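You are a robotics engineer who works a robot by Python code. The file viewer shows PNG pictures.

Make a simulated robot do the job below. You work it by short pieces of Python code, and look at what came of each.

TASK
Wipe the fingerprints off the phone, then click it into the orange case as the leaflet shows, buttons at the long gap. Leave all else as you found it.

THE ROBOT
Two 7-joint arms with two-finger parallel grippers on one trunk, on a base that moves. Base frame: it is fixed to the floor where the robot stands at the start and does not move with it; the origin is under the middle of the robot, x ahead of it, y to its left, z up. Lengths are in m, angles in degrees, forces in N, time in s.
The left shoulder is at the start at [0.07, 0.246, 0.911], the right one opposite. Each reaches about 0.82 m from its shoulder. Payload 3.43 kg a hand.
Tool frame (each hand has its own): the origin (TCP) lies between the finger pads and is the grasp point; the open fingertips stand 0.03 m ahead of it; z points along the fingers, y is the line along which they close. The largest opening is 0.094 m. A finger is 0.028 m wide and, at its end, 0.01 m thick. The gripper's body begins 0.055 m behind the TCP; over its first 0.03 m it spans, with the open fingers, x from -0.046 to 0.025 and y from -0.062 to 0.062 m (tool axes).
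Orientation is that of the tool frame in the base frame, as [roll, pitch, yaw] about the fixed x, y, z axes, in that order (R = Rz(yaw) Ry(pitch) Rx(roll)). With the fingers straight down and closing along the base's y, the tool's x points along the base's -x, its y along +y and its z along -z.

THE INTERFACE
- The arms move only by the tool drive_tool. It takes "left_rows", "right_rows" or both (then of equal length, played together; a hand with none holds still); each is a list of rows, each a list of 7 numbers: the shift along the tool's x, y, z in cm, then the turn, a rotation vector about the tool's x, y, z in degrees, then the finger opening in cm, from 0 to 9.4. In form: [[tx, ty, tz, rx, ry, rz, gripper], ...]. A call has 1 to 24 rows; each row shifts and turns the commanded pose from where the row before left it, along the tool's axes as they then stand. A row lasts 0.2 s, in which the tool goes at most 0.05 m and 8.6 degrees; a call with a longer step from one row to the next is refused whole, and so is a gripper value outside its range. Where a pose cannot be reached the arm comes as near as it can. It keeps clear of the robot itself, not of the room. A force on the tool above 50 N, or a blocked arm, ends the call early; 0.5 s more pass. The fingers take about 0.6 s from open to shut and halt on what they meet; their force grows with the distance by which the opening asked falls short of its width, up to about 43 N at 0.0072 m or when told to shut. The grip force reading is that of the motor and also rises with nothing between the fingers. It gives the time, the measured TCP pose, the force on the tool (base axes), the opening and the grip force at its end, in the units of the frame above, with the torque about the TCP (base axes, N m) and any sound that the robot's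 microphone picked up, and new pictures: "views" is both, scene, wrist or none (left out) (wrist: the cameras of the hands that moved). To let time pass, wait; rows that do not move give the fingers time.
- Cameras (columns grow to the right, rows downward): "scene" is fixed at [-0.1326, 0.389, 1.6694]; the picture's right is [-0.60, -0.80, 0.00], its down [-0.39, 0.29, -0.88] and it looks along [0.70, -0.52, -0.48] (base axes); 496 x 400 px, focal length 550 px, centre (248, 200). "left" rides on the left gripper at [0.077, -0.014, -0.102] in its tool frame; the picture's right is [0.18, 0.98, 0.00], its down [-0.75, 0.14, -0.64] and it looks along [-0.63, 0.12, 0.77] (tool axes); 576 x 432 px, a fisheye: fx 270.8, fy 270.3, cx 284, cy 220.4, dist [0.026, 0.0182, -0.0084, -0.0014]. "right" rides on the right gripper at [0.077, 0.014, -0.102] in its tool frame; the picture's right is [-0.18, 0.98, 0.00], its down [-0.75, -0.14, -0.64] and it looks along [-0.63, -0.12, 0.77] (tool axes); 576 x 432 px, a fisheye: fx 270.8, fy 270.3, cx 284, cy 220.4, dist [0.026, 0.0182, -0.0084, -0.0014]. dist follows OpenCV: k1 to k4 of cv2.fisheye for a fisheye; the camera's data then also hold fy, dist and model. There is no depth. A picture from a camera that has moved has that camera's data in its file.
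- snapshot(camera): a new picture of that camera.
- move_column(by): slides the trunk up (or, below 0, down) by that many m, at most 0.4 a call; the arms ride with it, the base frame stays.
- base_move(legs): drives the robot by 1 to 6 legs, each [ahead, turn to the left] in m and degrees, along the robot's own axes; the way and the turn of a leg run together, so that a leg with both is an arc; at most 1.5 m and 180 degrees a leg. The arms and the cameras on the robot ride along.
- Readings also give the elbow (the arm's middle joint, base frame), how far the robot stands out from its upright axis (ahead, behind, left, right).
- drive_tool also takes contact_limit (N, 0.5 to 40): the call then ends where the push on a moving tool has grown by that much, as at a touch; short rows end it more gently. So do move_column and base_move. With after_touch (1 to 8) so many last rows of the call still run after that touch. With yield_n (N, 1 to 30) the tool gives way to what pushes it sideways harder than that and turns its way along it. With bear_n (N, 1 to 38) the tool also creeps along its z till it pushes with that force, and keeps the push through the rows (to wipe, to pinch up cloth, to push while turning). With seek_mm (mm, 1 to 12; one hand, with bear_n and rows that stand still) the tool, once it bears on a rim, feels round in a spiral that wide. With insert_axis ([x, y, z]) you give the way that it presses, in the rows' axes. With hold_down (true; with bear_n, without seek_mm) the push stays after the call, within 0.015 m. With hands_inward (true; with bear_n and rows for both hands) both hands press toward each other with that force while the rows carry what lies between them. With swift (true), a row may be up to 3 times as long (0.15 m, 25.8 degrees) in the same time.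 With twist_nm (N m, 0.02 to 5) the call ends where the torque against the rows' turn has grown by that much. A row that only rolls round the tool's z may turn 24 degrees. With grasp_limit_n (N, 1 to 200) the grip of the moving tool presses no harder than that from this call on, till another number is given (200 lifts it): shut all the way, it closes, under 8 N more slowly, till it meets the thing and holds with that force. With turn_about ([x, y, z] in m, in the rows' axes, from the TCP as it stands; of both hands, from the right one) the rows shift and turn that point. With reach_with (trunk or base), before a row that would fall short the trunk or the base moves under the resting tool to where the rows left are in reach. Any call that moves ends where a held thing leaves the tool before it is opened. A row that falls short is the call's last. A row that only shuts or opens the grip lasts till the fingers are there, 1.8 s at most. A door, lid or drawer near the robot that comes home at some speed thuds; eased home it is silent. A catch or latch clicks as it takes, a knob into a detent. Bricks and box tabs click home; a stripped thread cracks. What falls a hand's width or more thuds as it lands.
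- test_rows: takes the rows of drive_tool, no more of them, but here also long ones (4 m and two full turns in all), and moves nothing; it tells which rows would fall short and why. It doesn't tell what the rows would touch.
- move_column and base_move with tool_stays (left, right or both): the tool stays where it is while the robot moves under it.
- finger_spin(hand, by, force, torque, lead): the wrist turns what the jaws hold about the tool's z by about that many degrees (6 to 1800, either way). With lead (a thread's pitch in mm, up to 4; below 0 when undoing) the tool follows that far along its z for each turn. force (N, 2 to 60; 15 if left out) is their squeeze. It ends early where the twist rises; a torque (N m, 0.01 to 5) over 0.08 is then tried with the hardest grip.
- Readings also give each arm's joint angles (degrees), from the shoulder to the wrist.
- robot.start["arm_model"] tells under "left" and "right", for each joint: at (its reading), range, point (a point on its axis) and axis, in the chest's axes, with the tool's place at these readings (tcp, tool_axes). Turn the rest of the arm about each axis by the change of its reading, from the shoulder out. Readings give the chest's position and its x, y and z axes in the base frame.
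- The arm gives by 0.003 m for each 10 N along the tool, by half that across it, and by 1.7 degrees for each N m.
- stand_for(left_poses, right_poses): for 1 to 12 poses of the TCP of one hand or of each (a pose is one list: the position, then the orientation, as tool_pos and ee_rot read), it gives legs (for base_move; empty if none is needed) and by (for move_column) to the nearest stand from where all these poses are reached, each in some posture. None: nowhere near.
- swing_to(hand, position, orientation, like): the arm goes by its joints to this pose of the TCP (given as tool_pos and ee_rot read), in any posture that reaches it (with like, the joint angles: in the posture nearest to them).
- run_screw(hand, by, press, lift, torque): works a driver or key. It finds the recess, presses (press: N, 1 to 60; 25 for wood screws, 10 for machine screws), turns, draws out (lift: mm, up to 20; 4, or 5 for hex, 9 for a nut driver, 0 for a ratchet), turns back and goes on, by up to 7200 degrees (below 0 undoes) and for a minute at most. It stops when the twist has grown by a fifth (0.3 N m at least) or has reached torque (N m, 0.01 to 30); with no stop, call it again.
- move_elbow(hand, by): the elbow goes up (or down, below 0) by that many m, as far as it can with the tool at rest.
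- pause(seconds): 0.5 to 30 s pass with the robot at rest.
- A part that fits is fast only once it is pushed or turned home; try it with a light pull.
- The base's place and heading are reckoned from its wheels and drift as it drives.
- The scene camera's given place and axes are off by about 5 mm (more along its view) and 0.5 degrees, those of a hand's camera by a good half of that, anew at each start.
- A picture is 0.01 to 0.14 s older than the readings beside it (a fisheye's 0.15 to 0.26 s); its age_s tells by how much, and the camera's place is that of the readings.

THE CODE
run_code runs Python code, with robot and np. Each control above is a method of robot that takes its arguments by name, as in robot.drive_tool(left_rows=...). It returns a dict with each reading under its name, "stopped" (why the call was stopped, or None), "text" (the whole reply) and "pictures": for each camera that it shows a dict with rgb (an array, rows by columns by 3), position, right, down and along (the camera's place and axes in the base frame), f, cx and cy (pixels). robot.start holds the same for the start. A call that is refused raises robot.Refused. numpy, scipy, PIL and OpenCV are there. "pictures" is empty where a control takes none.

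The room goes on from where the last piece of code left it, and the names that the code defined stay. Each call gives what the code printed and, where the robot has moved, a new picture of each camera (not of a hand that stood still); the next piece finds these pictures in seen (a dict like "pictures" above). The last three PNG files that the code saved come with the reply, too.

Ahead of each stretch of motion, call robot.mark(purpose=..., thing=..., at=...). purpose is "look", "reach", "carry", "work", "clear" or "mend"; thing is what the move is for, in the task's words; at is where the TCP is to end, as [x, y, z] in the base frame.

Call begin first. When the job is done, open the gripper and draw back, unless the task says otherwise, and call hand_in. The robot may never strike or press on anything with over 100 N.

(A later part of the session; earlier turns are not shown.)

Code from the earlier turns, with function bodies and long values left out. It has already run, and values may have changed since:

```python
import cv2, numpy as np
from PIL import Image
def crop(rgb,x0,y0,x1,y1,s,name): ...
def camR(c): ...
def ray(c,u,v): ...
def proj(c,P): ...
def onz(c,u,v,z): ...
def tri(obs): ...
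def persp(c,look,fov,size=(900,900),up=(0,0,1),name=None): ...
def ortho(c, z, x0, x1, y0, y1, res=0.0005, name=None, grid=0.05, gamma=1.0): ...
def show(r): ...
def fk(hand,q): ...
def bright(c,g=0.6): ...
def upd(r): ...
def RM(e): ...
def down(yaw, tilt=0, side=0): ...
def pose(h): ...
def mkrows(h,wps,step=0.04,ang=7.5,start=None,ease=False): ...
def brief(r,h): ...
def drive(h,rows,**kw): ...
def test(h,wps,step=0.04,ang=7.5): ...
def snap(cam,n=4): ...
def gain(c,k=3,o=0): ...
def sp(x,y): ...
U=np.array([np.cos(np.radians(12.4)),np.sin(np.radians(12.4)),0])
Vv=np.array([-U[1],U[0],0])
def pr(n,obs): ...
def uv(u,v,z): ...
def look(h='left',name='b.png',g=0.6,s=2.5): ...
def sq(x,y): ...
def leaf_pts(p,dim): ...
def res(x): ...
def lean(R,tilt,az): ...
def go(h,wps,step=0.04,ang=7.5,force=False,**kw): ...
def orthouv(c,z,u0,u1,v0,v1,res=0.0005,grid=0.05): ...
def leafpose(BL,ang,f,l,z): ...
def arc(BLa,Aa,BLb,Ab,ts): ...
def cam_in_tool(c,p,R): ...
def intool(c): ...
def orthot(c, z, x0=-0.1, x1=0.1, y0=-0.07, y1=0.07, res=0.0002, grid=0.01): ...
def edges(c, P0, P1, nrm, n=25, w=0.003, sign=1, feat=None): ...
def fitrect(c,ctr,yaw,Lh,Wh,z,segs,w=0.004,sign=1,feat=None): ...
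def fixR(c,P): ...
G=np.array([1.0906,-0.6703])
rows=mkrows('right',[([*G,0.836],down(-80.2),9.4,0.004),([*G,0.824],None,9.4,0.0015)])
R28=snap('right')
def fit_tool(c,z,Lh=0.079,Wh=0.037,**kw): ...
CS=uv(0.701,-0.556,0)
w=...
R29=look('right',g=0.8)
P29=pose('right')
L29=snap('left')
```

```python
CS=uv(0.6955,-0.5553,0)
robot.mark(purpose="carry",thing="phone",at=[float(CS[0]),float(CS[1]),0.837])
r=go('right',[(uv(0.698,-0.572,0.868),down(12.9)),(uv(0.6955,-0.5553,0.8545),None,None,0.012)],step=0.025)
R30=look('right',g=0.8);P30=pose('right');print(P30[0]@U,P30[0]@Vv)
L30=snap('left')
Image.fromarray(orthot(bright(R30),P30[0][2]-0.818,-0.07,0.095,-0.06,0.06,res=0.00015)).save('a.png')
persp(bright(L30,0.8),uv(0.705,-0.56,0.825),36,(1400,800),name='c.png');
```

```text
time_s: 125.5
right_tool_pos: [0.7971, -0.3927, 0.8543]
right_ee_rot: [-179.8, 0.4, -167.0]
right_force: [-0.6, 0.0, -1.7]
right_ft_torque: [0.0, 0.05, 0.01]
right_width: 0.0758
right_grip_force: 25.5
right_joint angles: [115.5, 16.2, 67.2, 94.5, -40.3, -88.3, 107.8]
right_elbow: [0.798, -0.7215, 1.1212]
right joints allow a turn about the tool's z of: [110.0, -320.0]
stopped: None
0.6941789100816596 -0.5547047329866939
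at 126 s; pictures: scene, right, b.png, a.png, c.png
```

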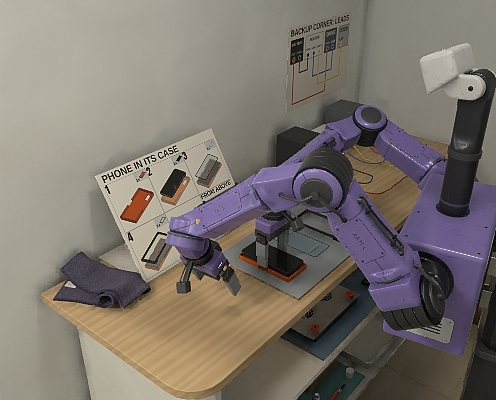

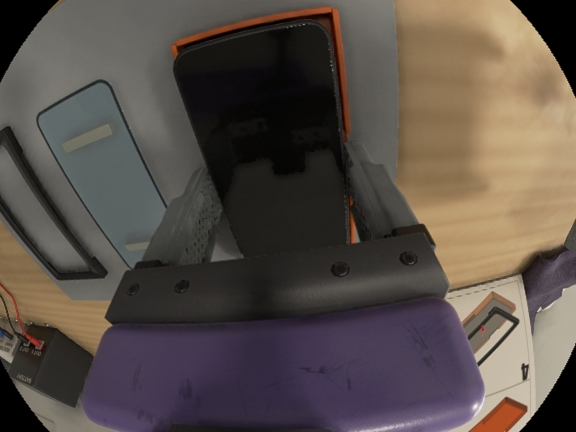

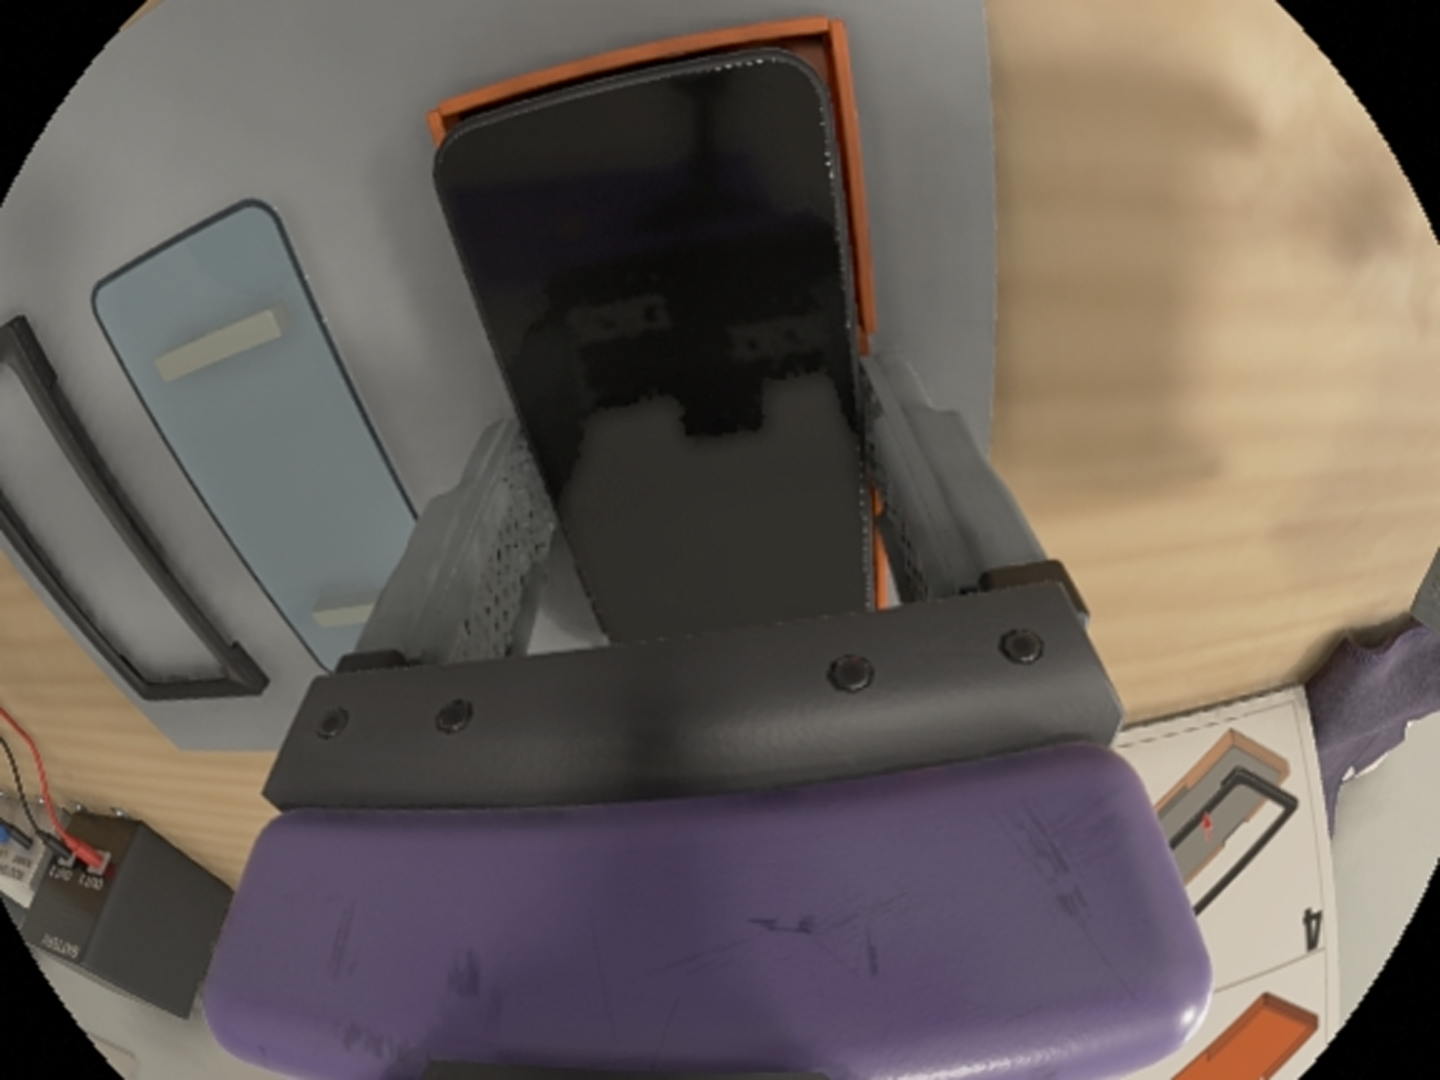

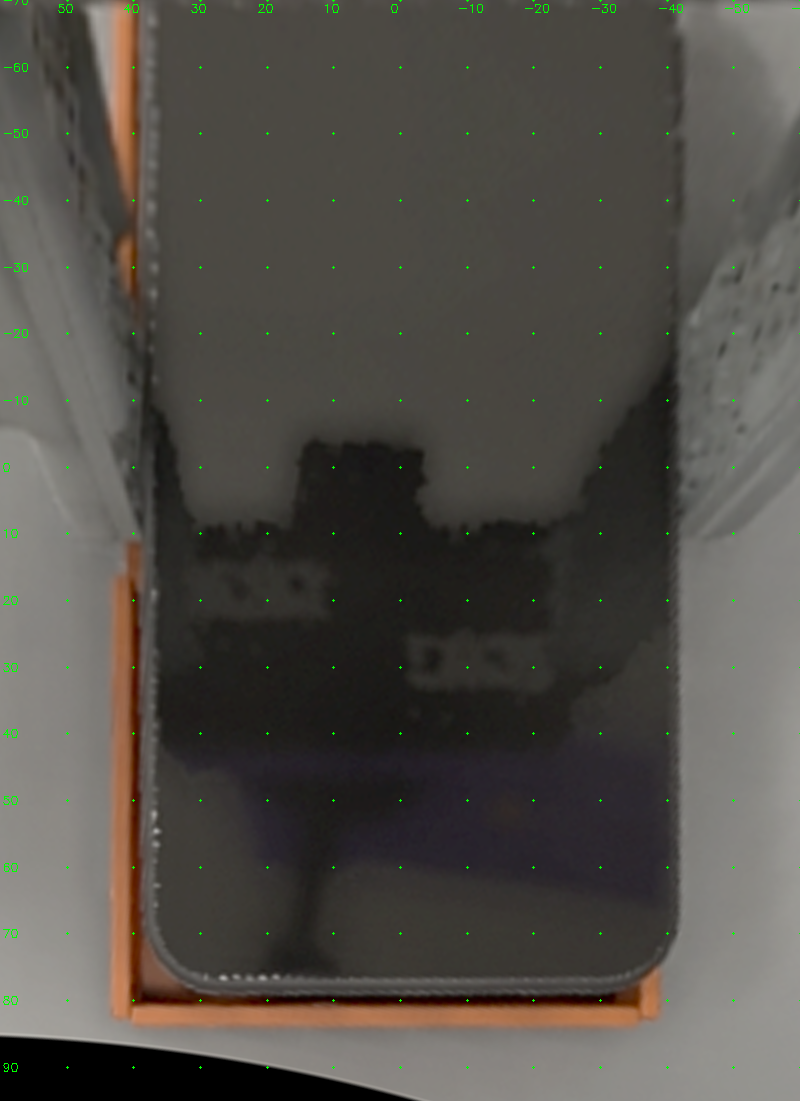

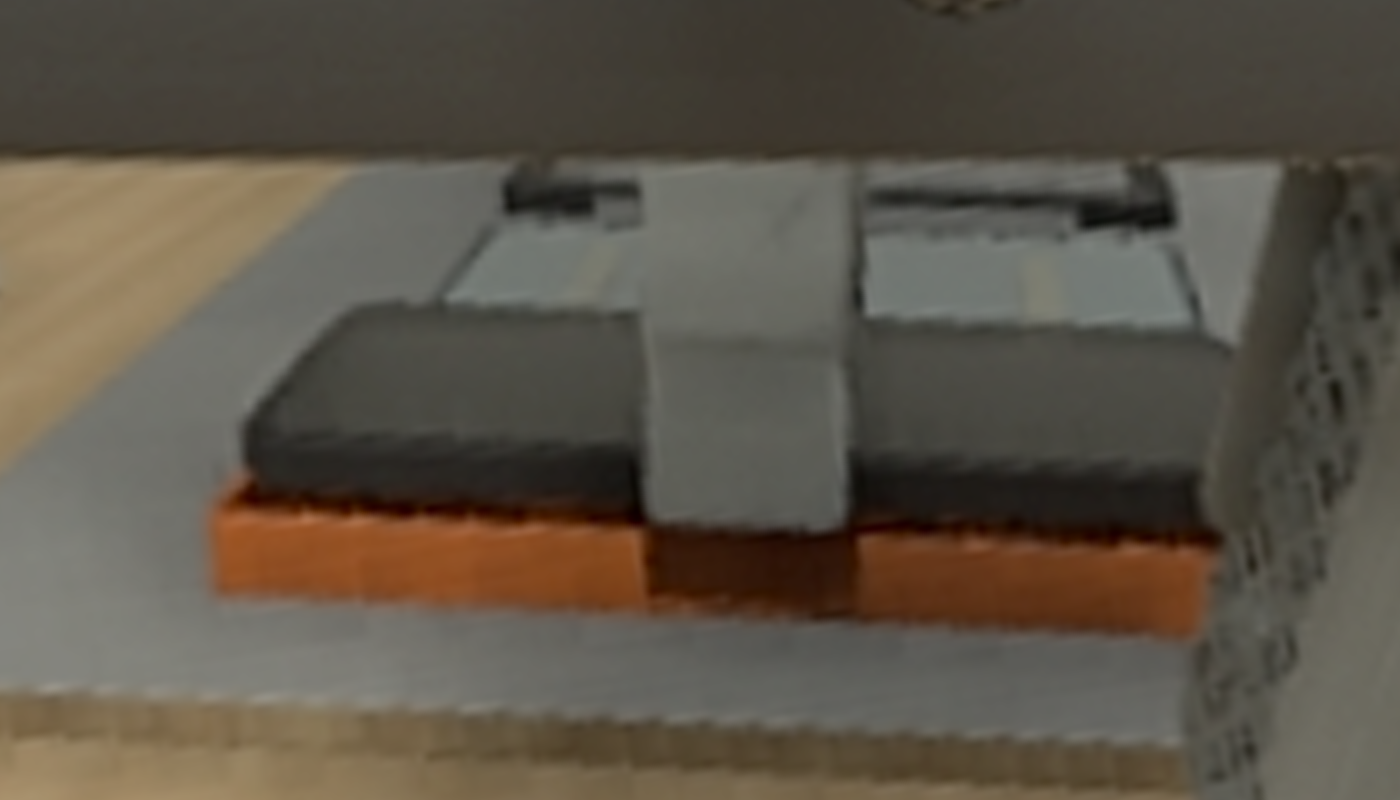

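```python
orange=lambda im:im[...,0]-im[...,2]
def fit_case(c,z,segs=None):
    return fitrect(intool(c),(0,0),180,0.0835,0.041,z,segs or dict(bot=(-.03,.03),left=(-.078,-.025),left2=(0.055,0.066),right=(-.0815,-.077)),w=0.0035,sign=-1,feat=orange)
fit_case(R30,0.0355);
p,R=pose('right')
tgt=p+R@np.array([0.0007,0.0021,0.0])+R@np.array([0,0,0.033])-np.array([0,0,-0.033])
print(tgt,tgt@U,tgt@Vv)
rows=mkrows('right',[([tgt[0],tgt[1],0.8525],down(13.0)),([tgt[0],tgt[1],0.833],None)],step=0.0013)
r=drive('right',rows,contact_limit=4)
R31=look('right',g=0.8);P31=pose('right');print(P31[0]@U,P31[0]@Vv)
L31=snap('left')
fit_case(R31,P31[0][2]-0.819)
Image.fromarray(orthot(bright(R31),P31[0][2]-0.819,-0.07,0.095,-0.06,0.06,res=0.00015)).save('a.png')
persp(bright(L31,0.8),uv(0.705,-0.56,0.825),36,(1400,800),name='c.png');
```

```text
bot dist at mid 83.84 mm (s=-0), at 0 83.84, slope 0.01 deg, rms 0.04 n=25
left dist at mid 41.64 mm (s=-52), at 0 42.23, slope 0.65 deg, rms 2.70 n=25
left2 dist at mid 39.53 mm (s=61), at 0 35.29, slope 4.02 deg, rms 0.95 n=22
right dist at mid 43.22 mm (s=-79), at 0 44.99, slope 1.28 deg, rms 0.04 n=25
[ 0.796196   -0.3908717   0.85428879] 0.6936885998952694 -0.5527249631477003
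time_s: 127.3
right_tool_pos: [0.7985, -0.3908, 0.8532]
right_ee_rot: [179.7, 0.0, -167.0]
right_force: [-0.3, 0.1, -2.3]
right_ft_torque: [0.03, -0.04, 0.01]
right_width: 0.0758
right_grip_force: 25.8
right_joint angles: [115.3, 15.9, 66.9, 94.1, -40.3, -87.7, 107.2]
right_elbow: [0.798, -0.7183, 1.1216]
right joints allow a turn about the tool's z of: [110.0, -320.0]
stopped in row 6 (right hand): the force on the tool changed by as much as was asked; the commanded pose now lies on the row's line, as far along as the tool got
stopped: stopped in row 6 (right hand): the force on the tool changed by as much as was asked; the commanded pose now lies on the row's line, as far along as the tool got
0.6959542483929448 -0.5531496851158928
bot dist at mid 83.86 mm (s=-0), at 0 83.86, slope 0.11 deg, rms 0.04 n=25
left dist at mid 42.05 mm (s=-52), at 0 42.54, slope 0.55 deg, rms 0.07 n=25
left2 dist at mid 41.23 mm (s=61), at 0 10.52, slope 29.09 deg, rms 1.15 n=25
right dist at mid 40.92 mm (s=-79), at 0 40.32, slope -0.43 deg, rms 0.02 n=25
at 127 s; pictures: scene, b.png, a.png, c.png
```

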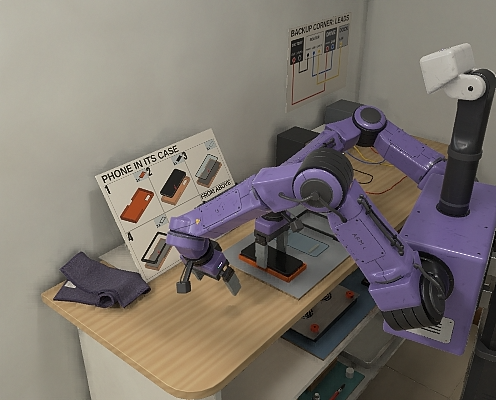

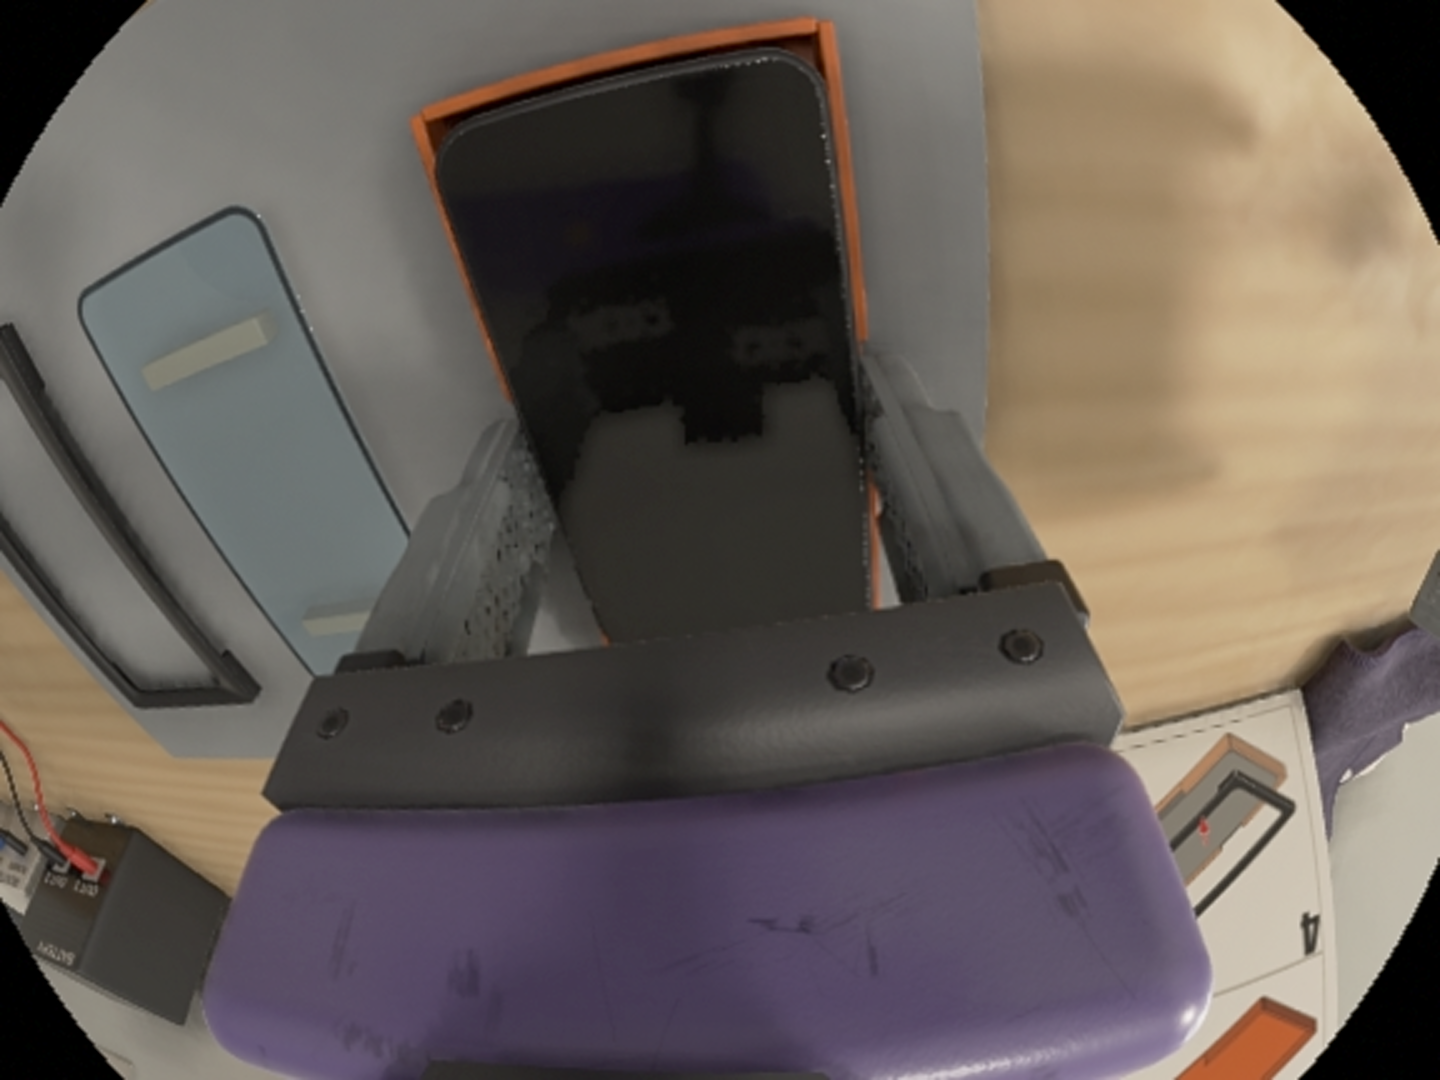

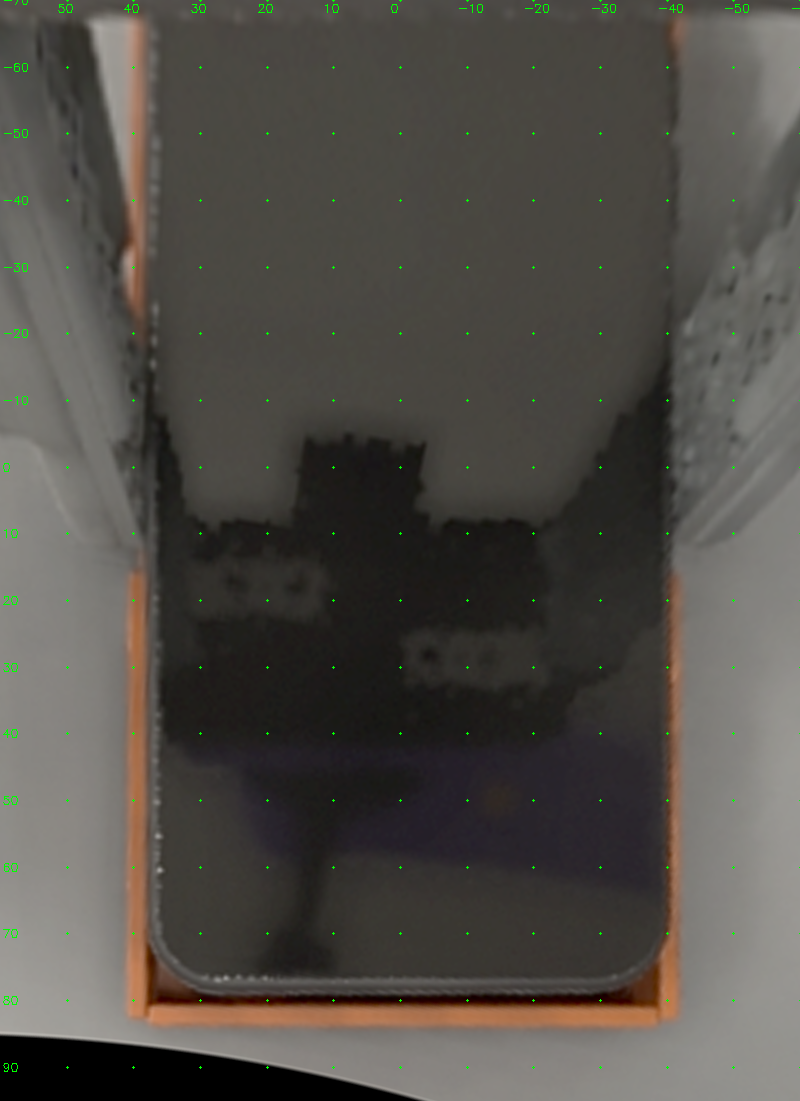

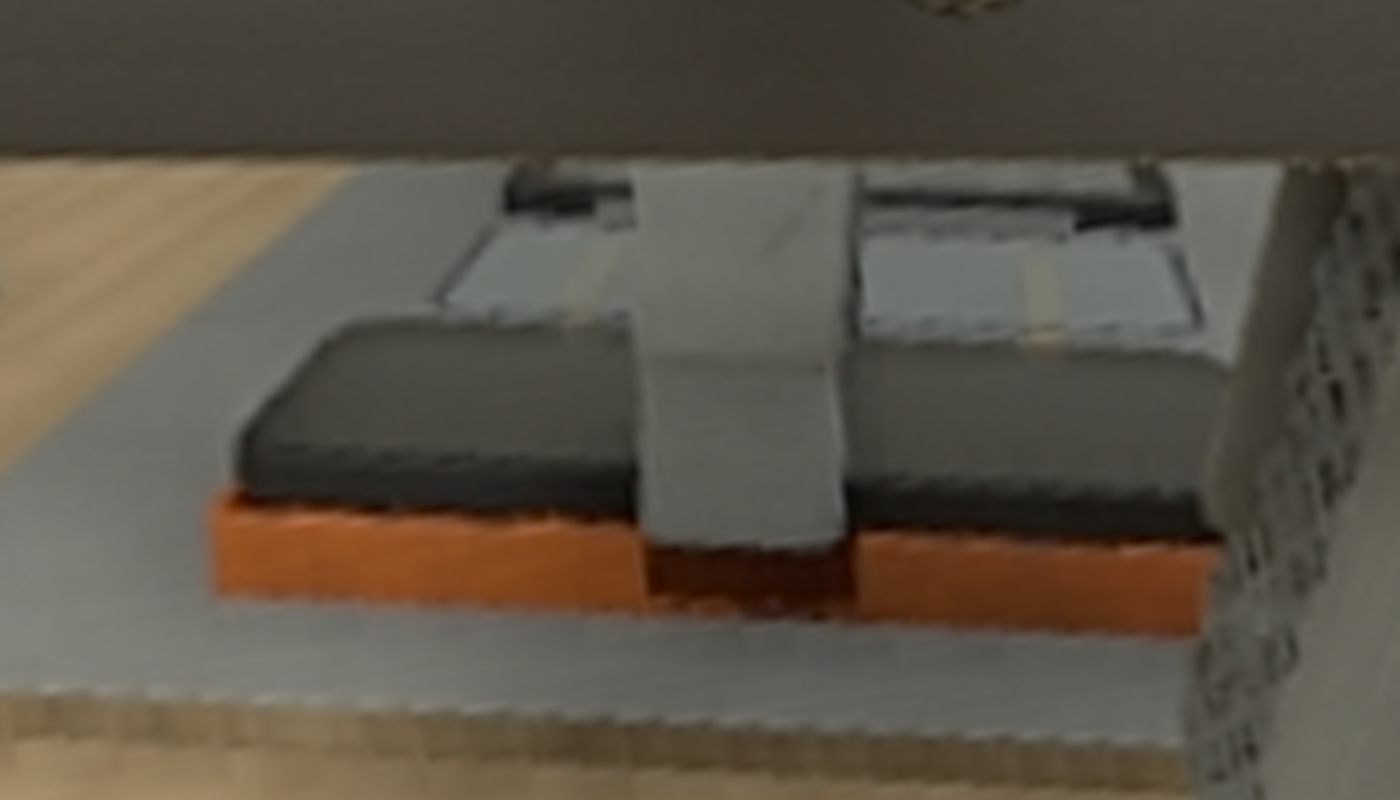

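```python
def fit_case(c,z):
    return fitrect(intool(c),(0,0),180,0.0835,0.0415,z,dict(bot=(-.03,.03),left=(-.078,-.022),right=(-.078,-.022),right2=(0.045,0.058)),w=0.003,sign=-1,feat=orange)
def views(tag,zr=0.820):
    c=look('right',g=0.8);P=pose('right');print('uv',round(P[0]@U,4),round(P[0]@Vv,4))
    l=snap('left')
    fit_case(c,P[0][2]-zr)
    Image.fromarray(orthot(bright(c),P[0][2]-zr,-0.07,0.095,-0.06,0.06,res=0.00015)).save('a.png')
    persp(bright(l,0.8),uv(0.705,-0.56,0.825),36,(1400,800),name='c.png')
    PIC[tag]=(c,P,l)
PIC={}
r=drive('right',[[0.055,-0.045,0,0,0,0.22,6]]*2)
views(32);fit_tool(PIC[32][0],0.026);
```

```text
time_s: 128.1
right_tool_pos: [0.7965, -0.3931, 0.8517]
right_ee_rot: [-180.0, -0.3, -167.5]
right_force: [0.5, -0.6, -2.0]
right_ft_torque: [0.0, -0.04, 0.01]
right_width: 0.0758
right_grip_force: 25.8
right_joint angles: [115.5, 15.7, 66.7, 94.2, -39.8, -87.9, 107.8]
right_elbow: [0.7949, -0.7174, 1.1237]
right joints allow a turn about the tool's z of: [110.0, -320.0]
stopped: None
uv 0.6935 -0.555
bot dist at mid 82.10 mm (s=-0), at 0 82.10, slope -0.36 deg, rms 0.03 n=24
left dist at mid 41.08 mm (s=-50), at 0 41.24, slope 0.19 deg, rms 0.05 n=25
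right dist at mid 40.37 mm (s=-50), at 0 40.72, slope 0.40 deg, rms 0.06 n=25
right2 dist at mid 41.15 mm (s=52), at 0 39.32, slope 2.03 deg, rms 0.05 n=24
bot dist at mid 79.26 mm (s=-0), at 0 79.26, slope -0.42 deg, rms 0.06 n=25
left dist at mid 37.20 mm (s=-41), at 0 37.23, slope 0.04 deg, rms 0.06 n=25
right dist at mid 36.15 mm (s=-41), at 0 36.72, slope 0.79 deg, rms 0.93 n=25
left2 dist at mid 38.09 mm (s=38), at 0 37.34, slope 1.11 deg, rms 0.26 n=24
right2 dist at mid 36.87 mm (s=38), at 0 35.41, slope 2.16 deg, rms 1.34 n=25
at 128 s; pictures: scene, b.png, a.png, c.png
```

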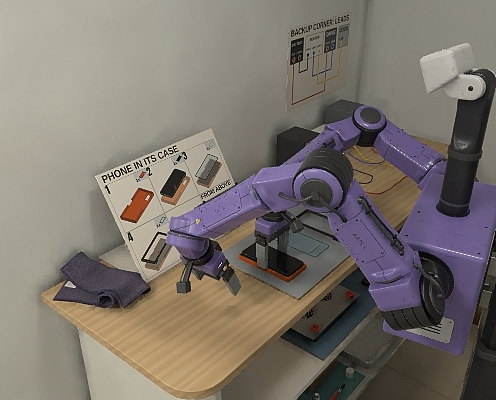

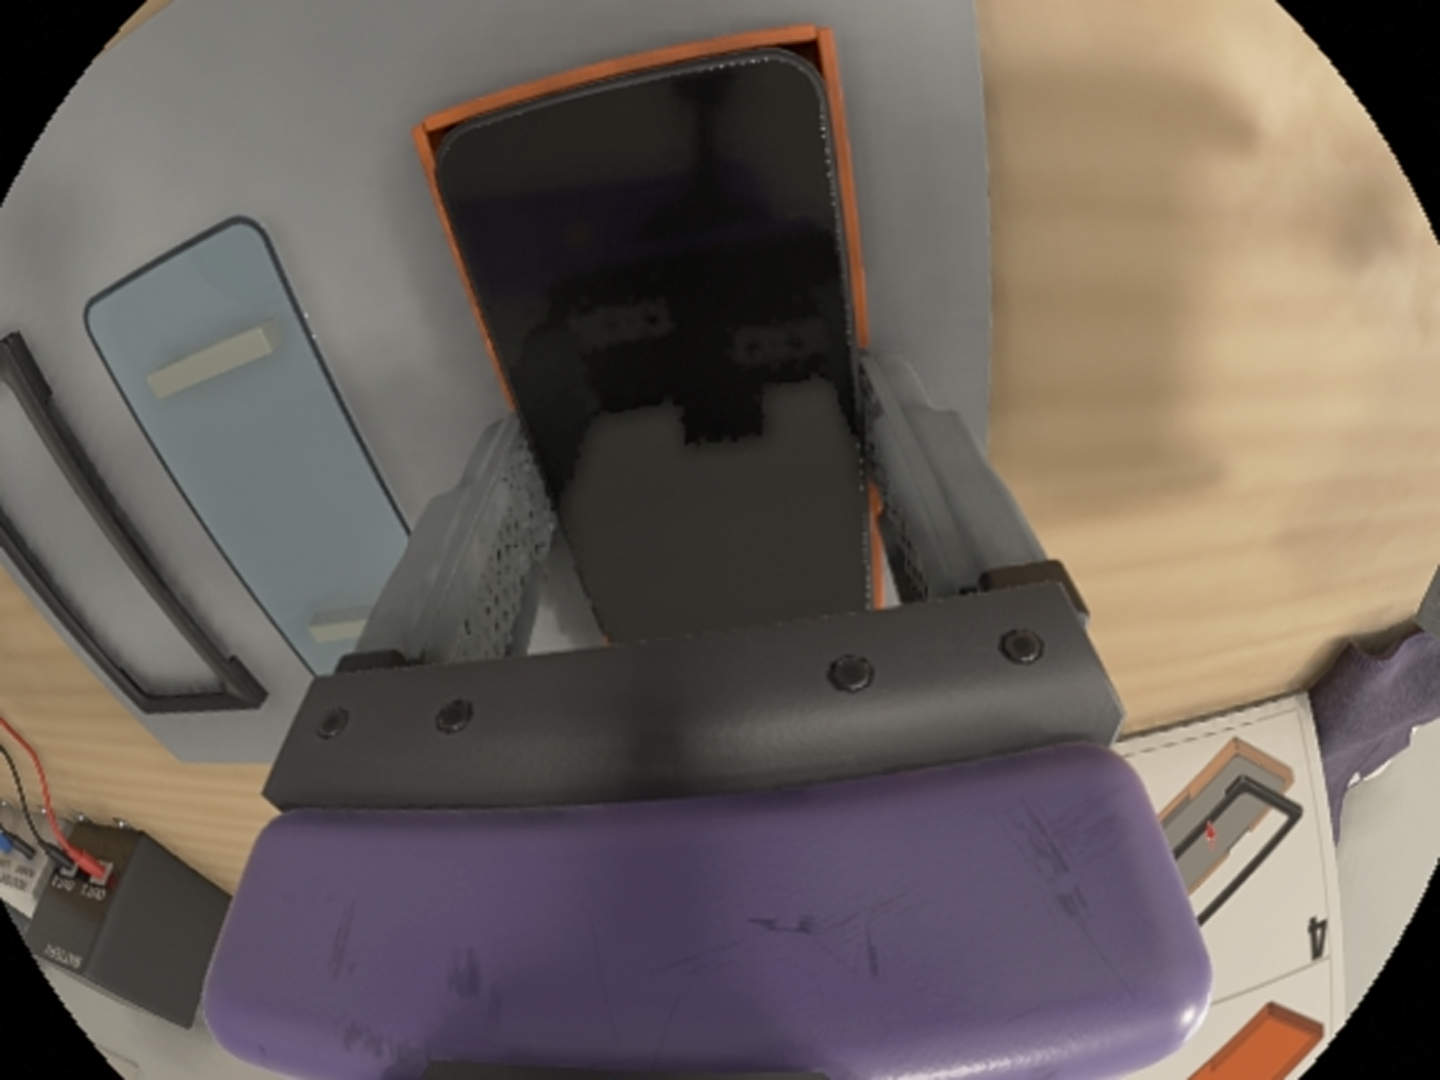

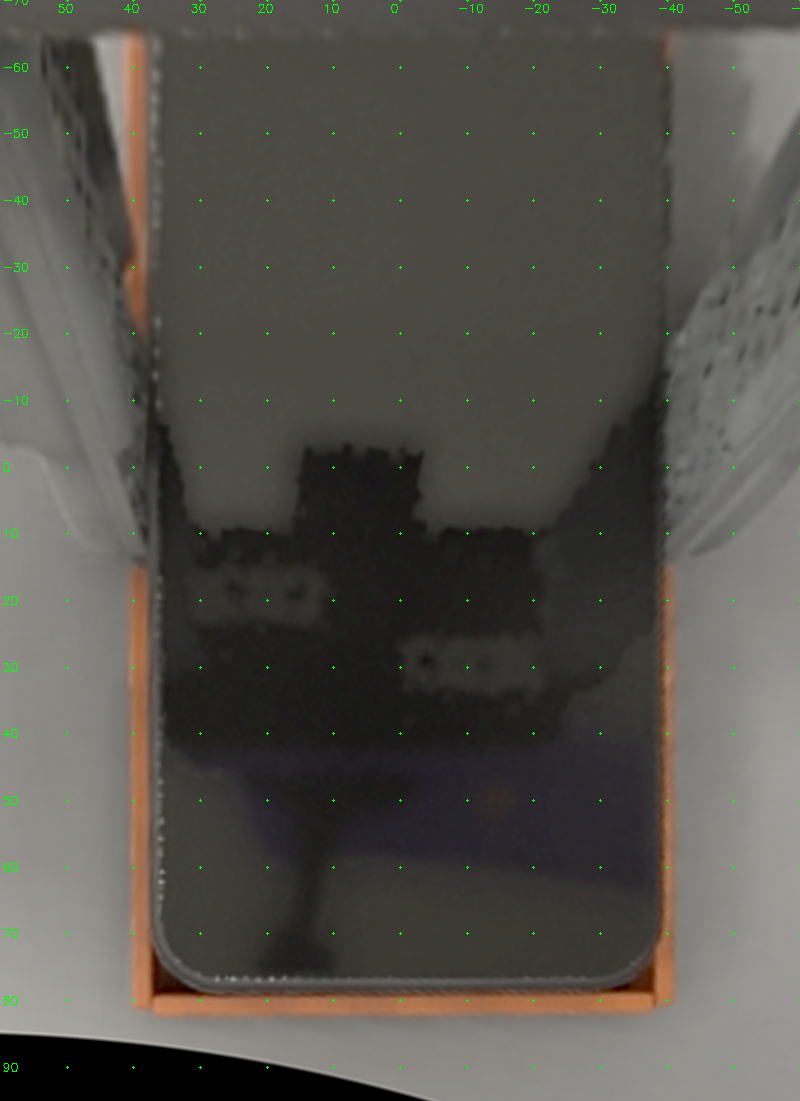

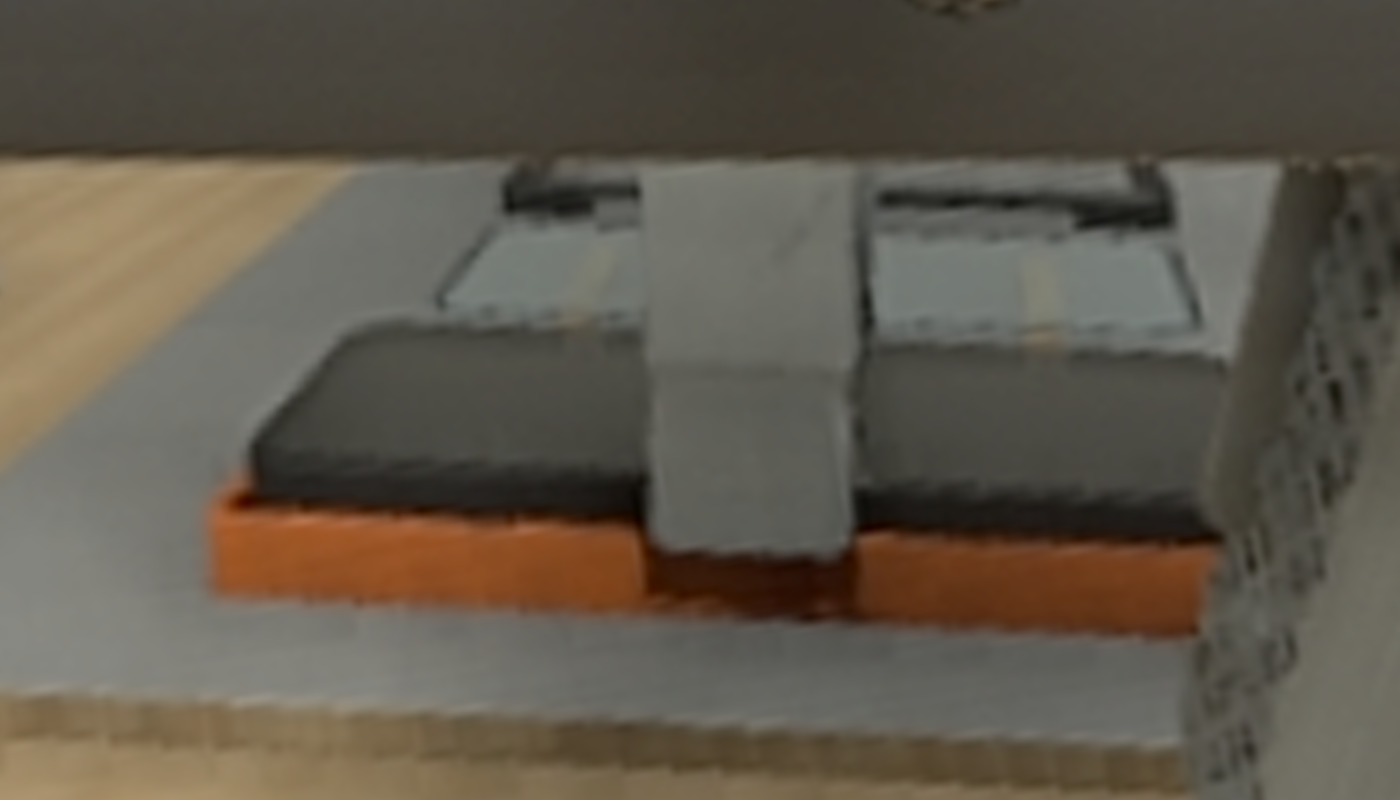

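```python
rows=[[-0.02,-0.01,0.05,0,0,0,6]]*2+[[0,0,0.12,0,0,0,6]]*14
r=drive('right',rows,contact_limit=6)
views(33)
```

```text
time_s: 131.2
right_tool_pos: [0.7965, -0.3918, 0.8426]
right_ee_rot: [-179.9, -0.7, -167.6]
right_force: [-0.3, 0.4, -0.6]
right_ft_torque: [0.0, 0.0, -0.01]
right_width: 0.0758
right_grip_force: 25.2
right_joint angles: [114.8, 15.4, 65.8, 93.9, -40.3, -86.6, 107.1]
right_elbow: [0.7966, -0.7157, 1.1219]
right joints allow a turn about the tool's z of: [110.0, -320.0]
stopped in row 13 (right hand): the force on the tool changed by as much as was asked; the commanded pose now lies on the row's line, as far along as the tool got
stopped: stopped in row 13 (right hand): the force on the tool changed by as much as was asked; the commanded pose now lies on the row's line, as far along as the tool got
uv 0.6938 -0.5537
bot dist at mid 81.77 mm (s=-0), at 0 81.77, slope -0.30 deg, rms 0.03 n=24
left dist at mid 40.71 mm (s=-50), at 0 40.82, slope 0.13 deg, rms 0.02 n=24
right dist at mid 40.14 mm (s=-50), at 0 40.40, slope 0.30 deg, rms 0.03 n=23
right2 dist at mid 40.91 mm (s=52), at 0 37.92, slope 3.32 deg, rms 0.10 n=24
at 131 s; pictures: scene, right, b.png, a.png, c.png
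```

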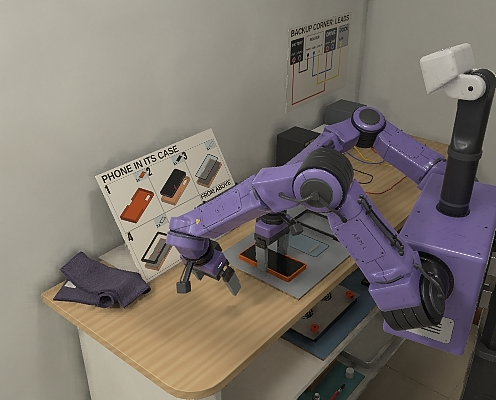

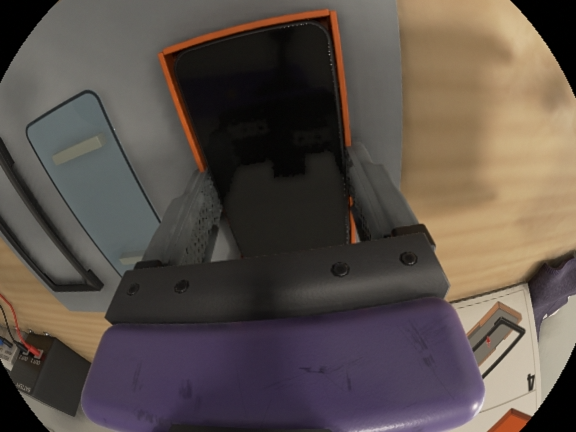

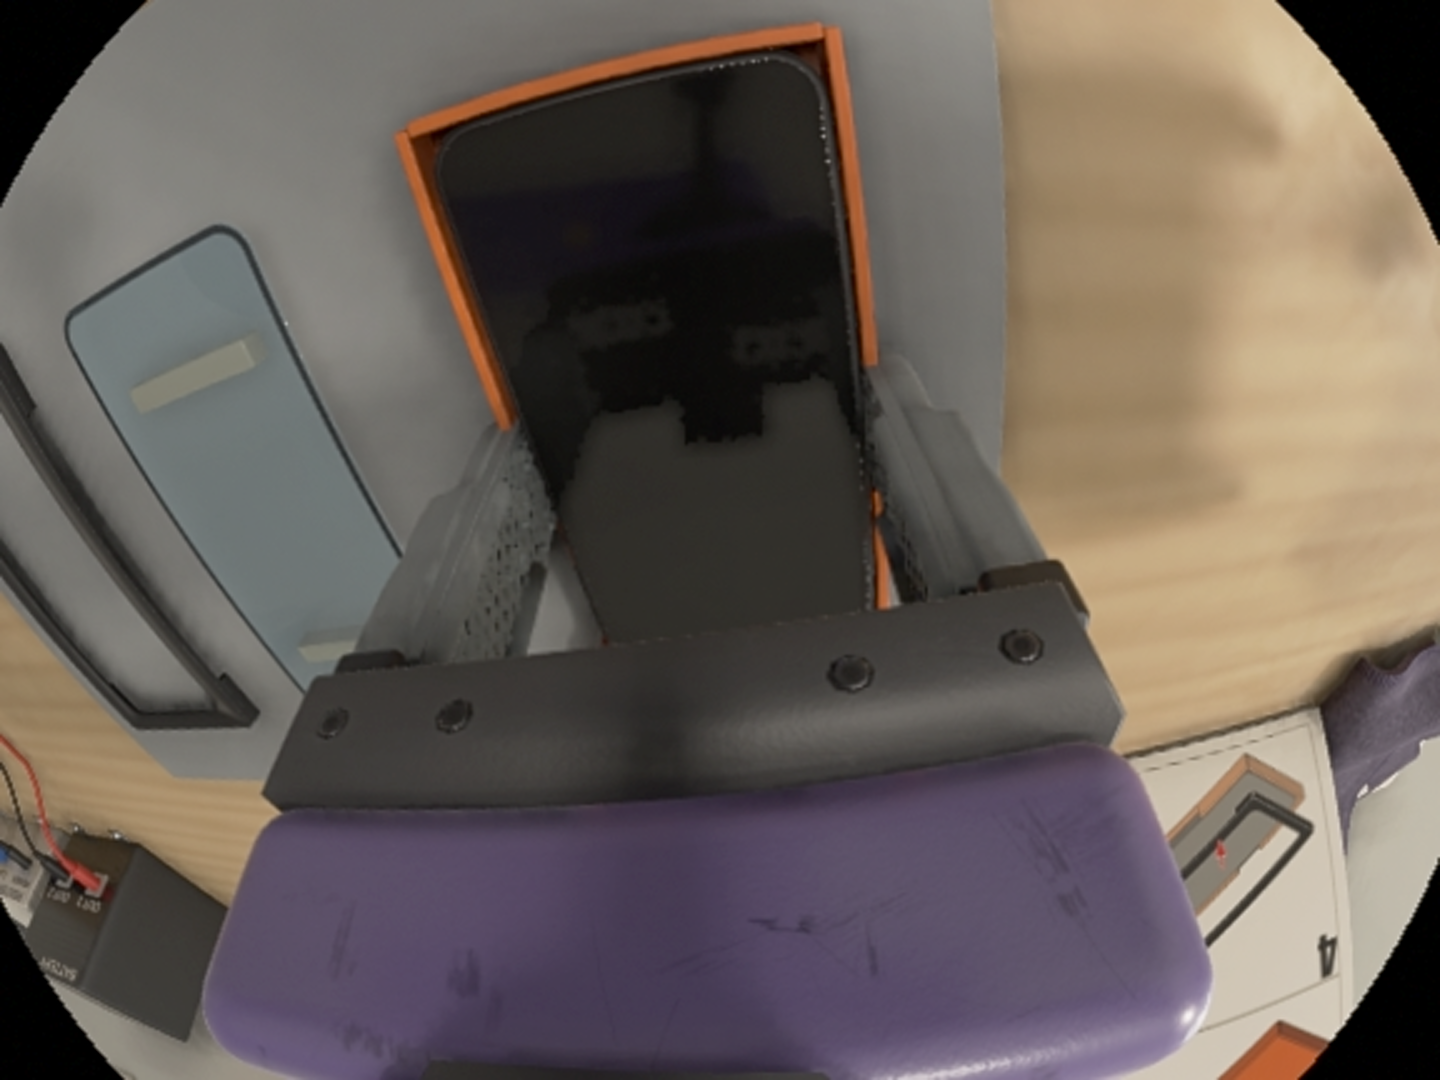

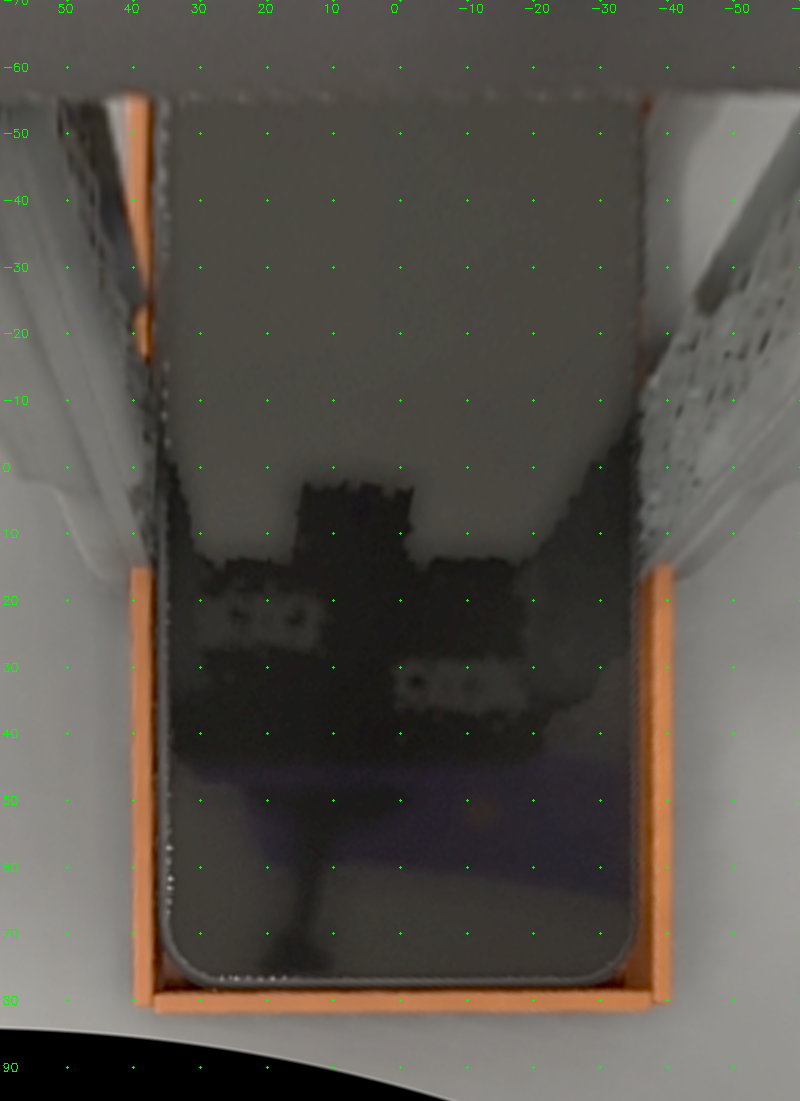

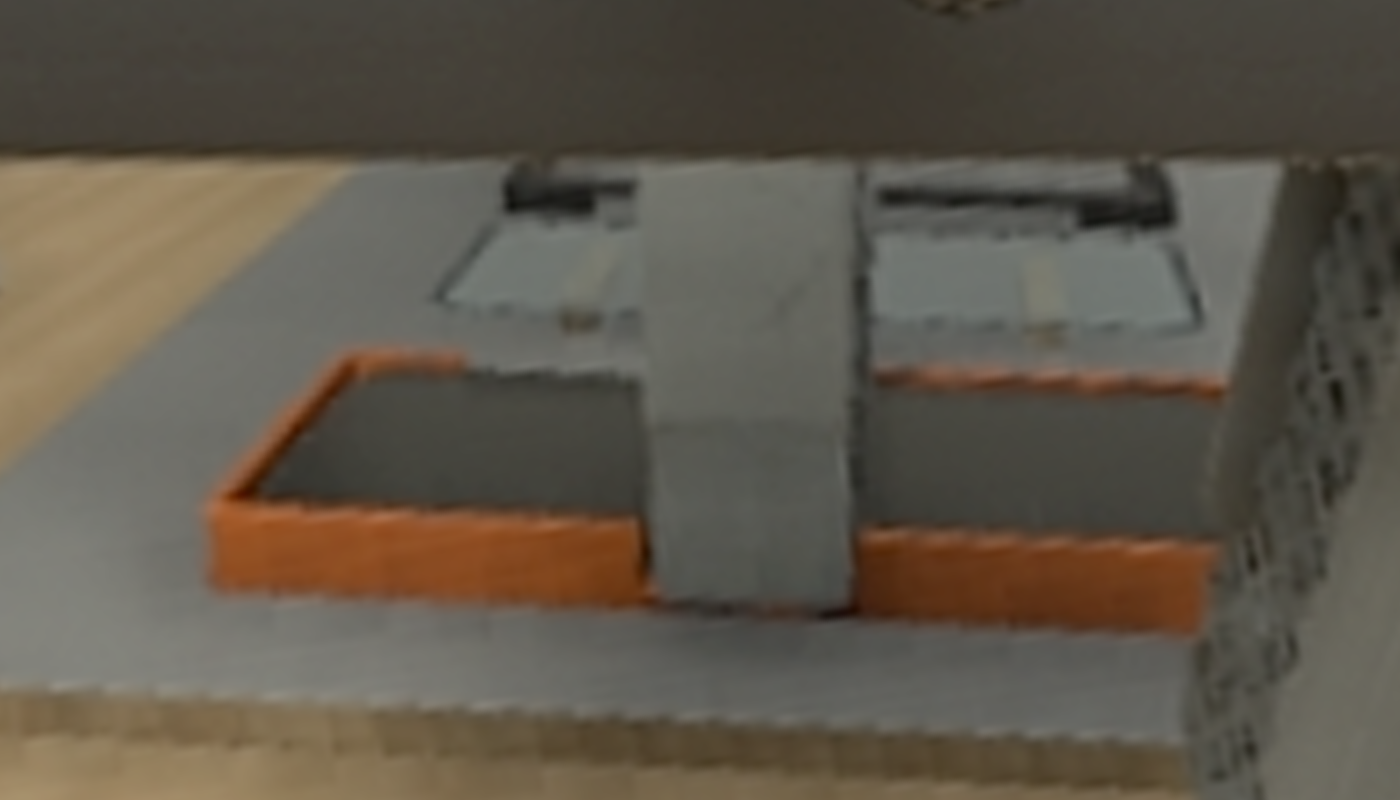

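```python
robot.mark(purpose="work",thing="phone",at=[0.7965,-0.3918,0.839])
r=drive('right',[[0,0,0,0,0,0,6]]*6,bear_n=20)
views(34)
```

```text
time_s: 132.8
right_tool_pos: [0.7967, -0.3924, 0.8411]
right_ee_rot: [180.0, -0.2, -167.6]
right_force: [1.4, -1.6, 16.3]
right_mean force: [1.22, -0.5, 14.65]
right_ft_torque: [-0.19, 0.09, 0.04]
right_width: 0.0758
right_grip_force: 25.5
right_joint angles: [115.0, 15.2, 65.4, 94.1, -40.8, -86.0, 107.1]
right_elbow: [0.7969, -0.7146, 1.1206]
right joints allow a turn about the tool's z of: [110.0, -320.0]
stopped: None
uv 0.6939 -0.5543
bot dist at mid 81.55 mm (s=1), at 0 81.56, slope -0.37 deg, rms 0.03 n=21
left dist at mid 40.21 mm (s=-50), at 0 40.06, slope -0.17 deg, rms 0.02 n=23
right dist at mid 40.12 mm (s=-50), at 0 40.41, slope 0.33 deg, rms 0.04 n=25
right2 dist at mid 40.92 mm (s=52), at 0 39.86, slope 1.18 deg, rms 0.03 n=20
at 133 s; pictures: scene, b.png, a.png, c.png
```

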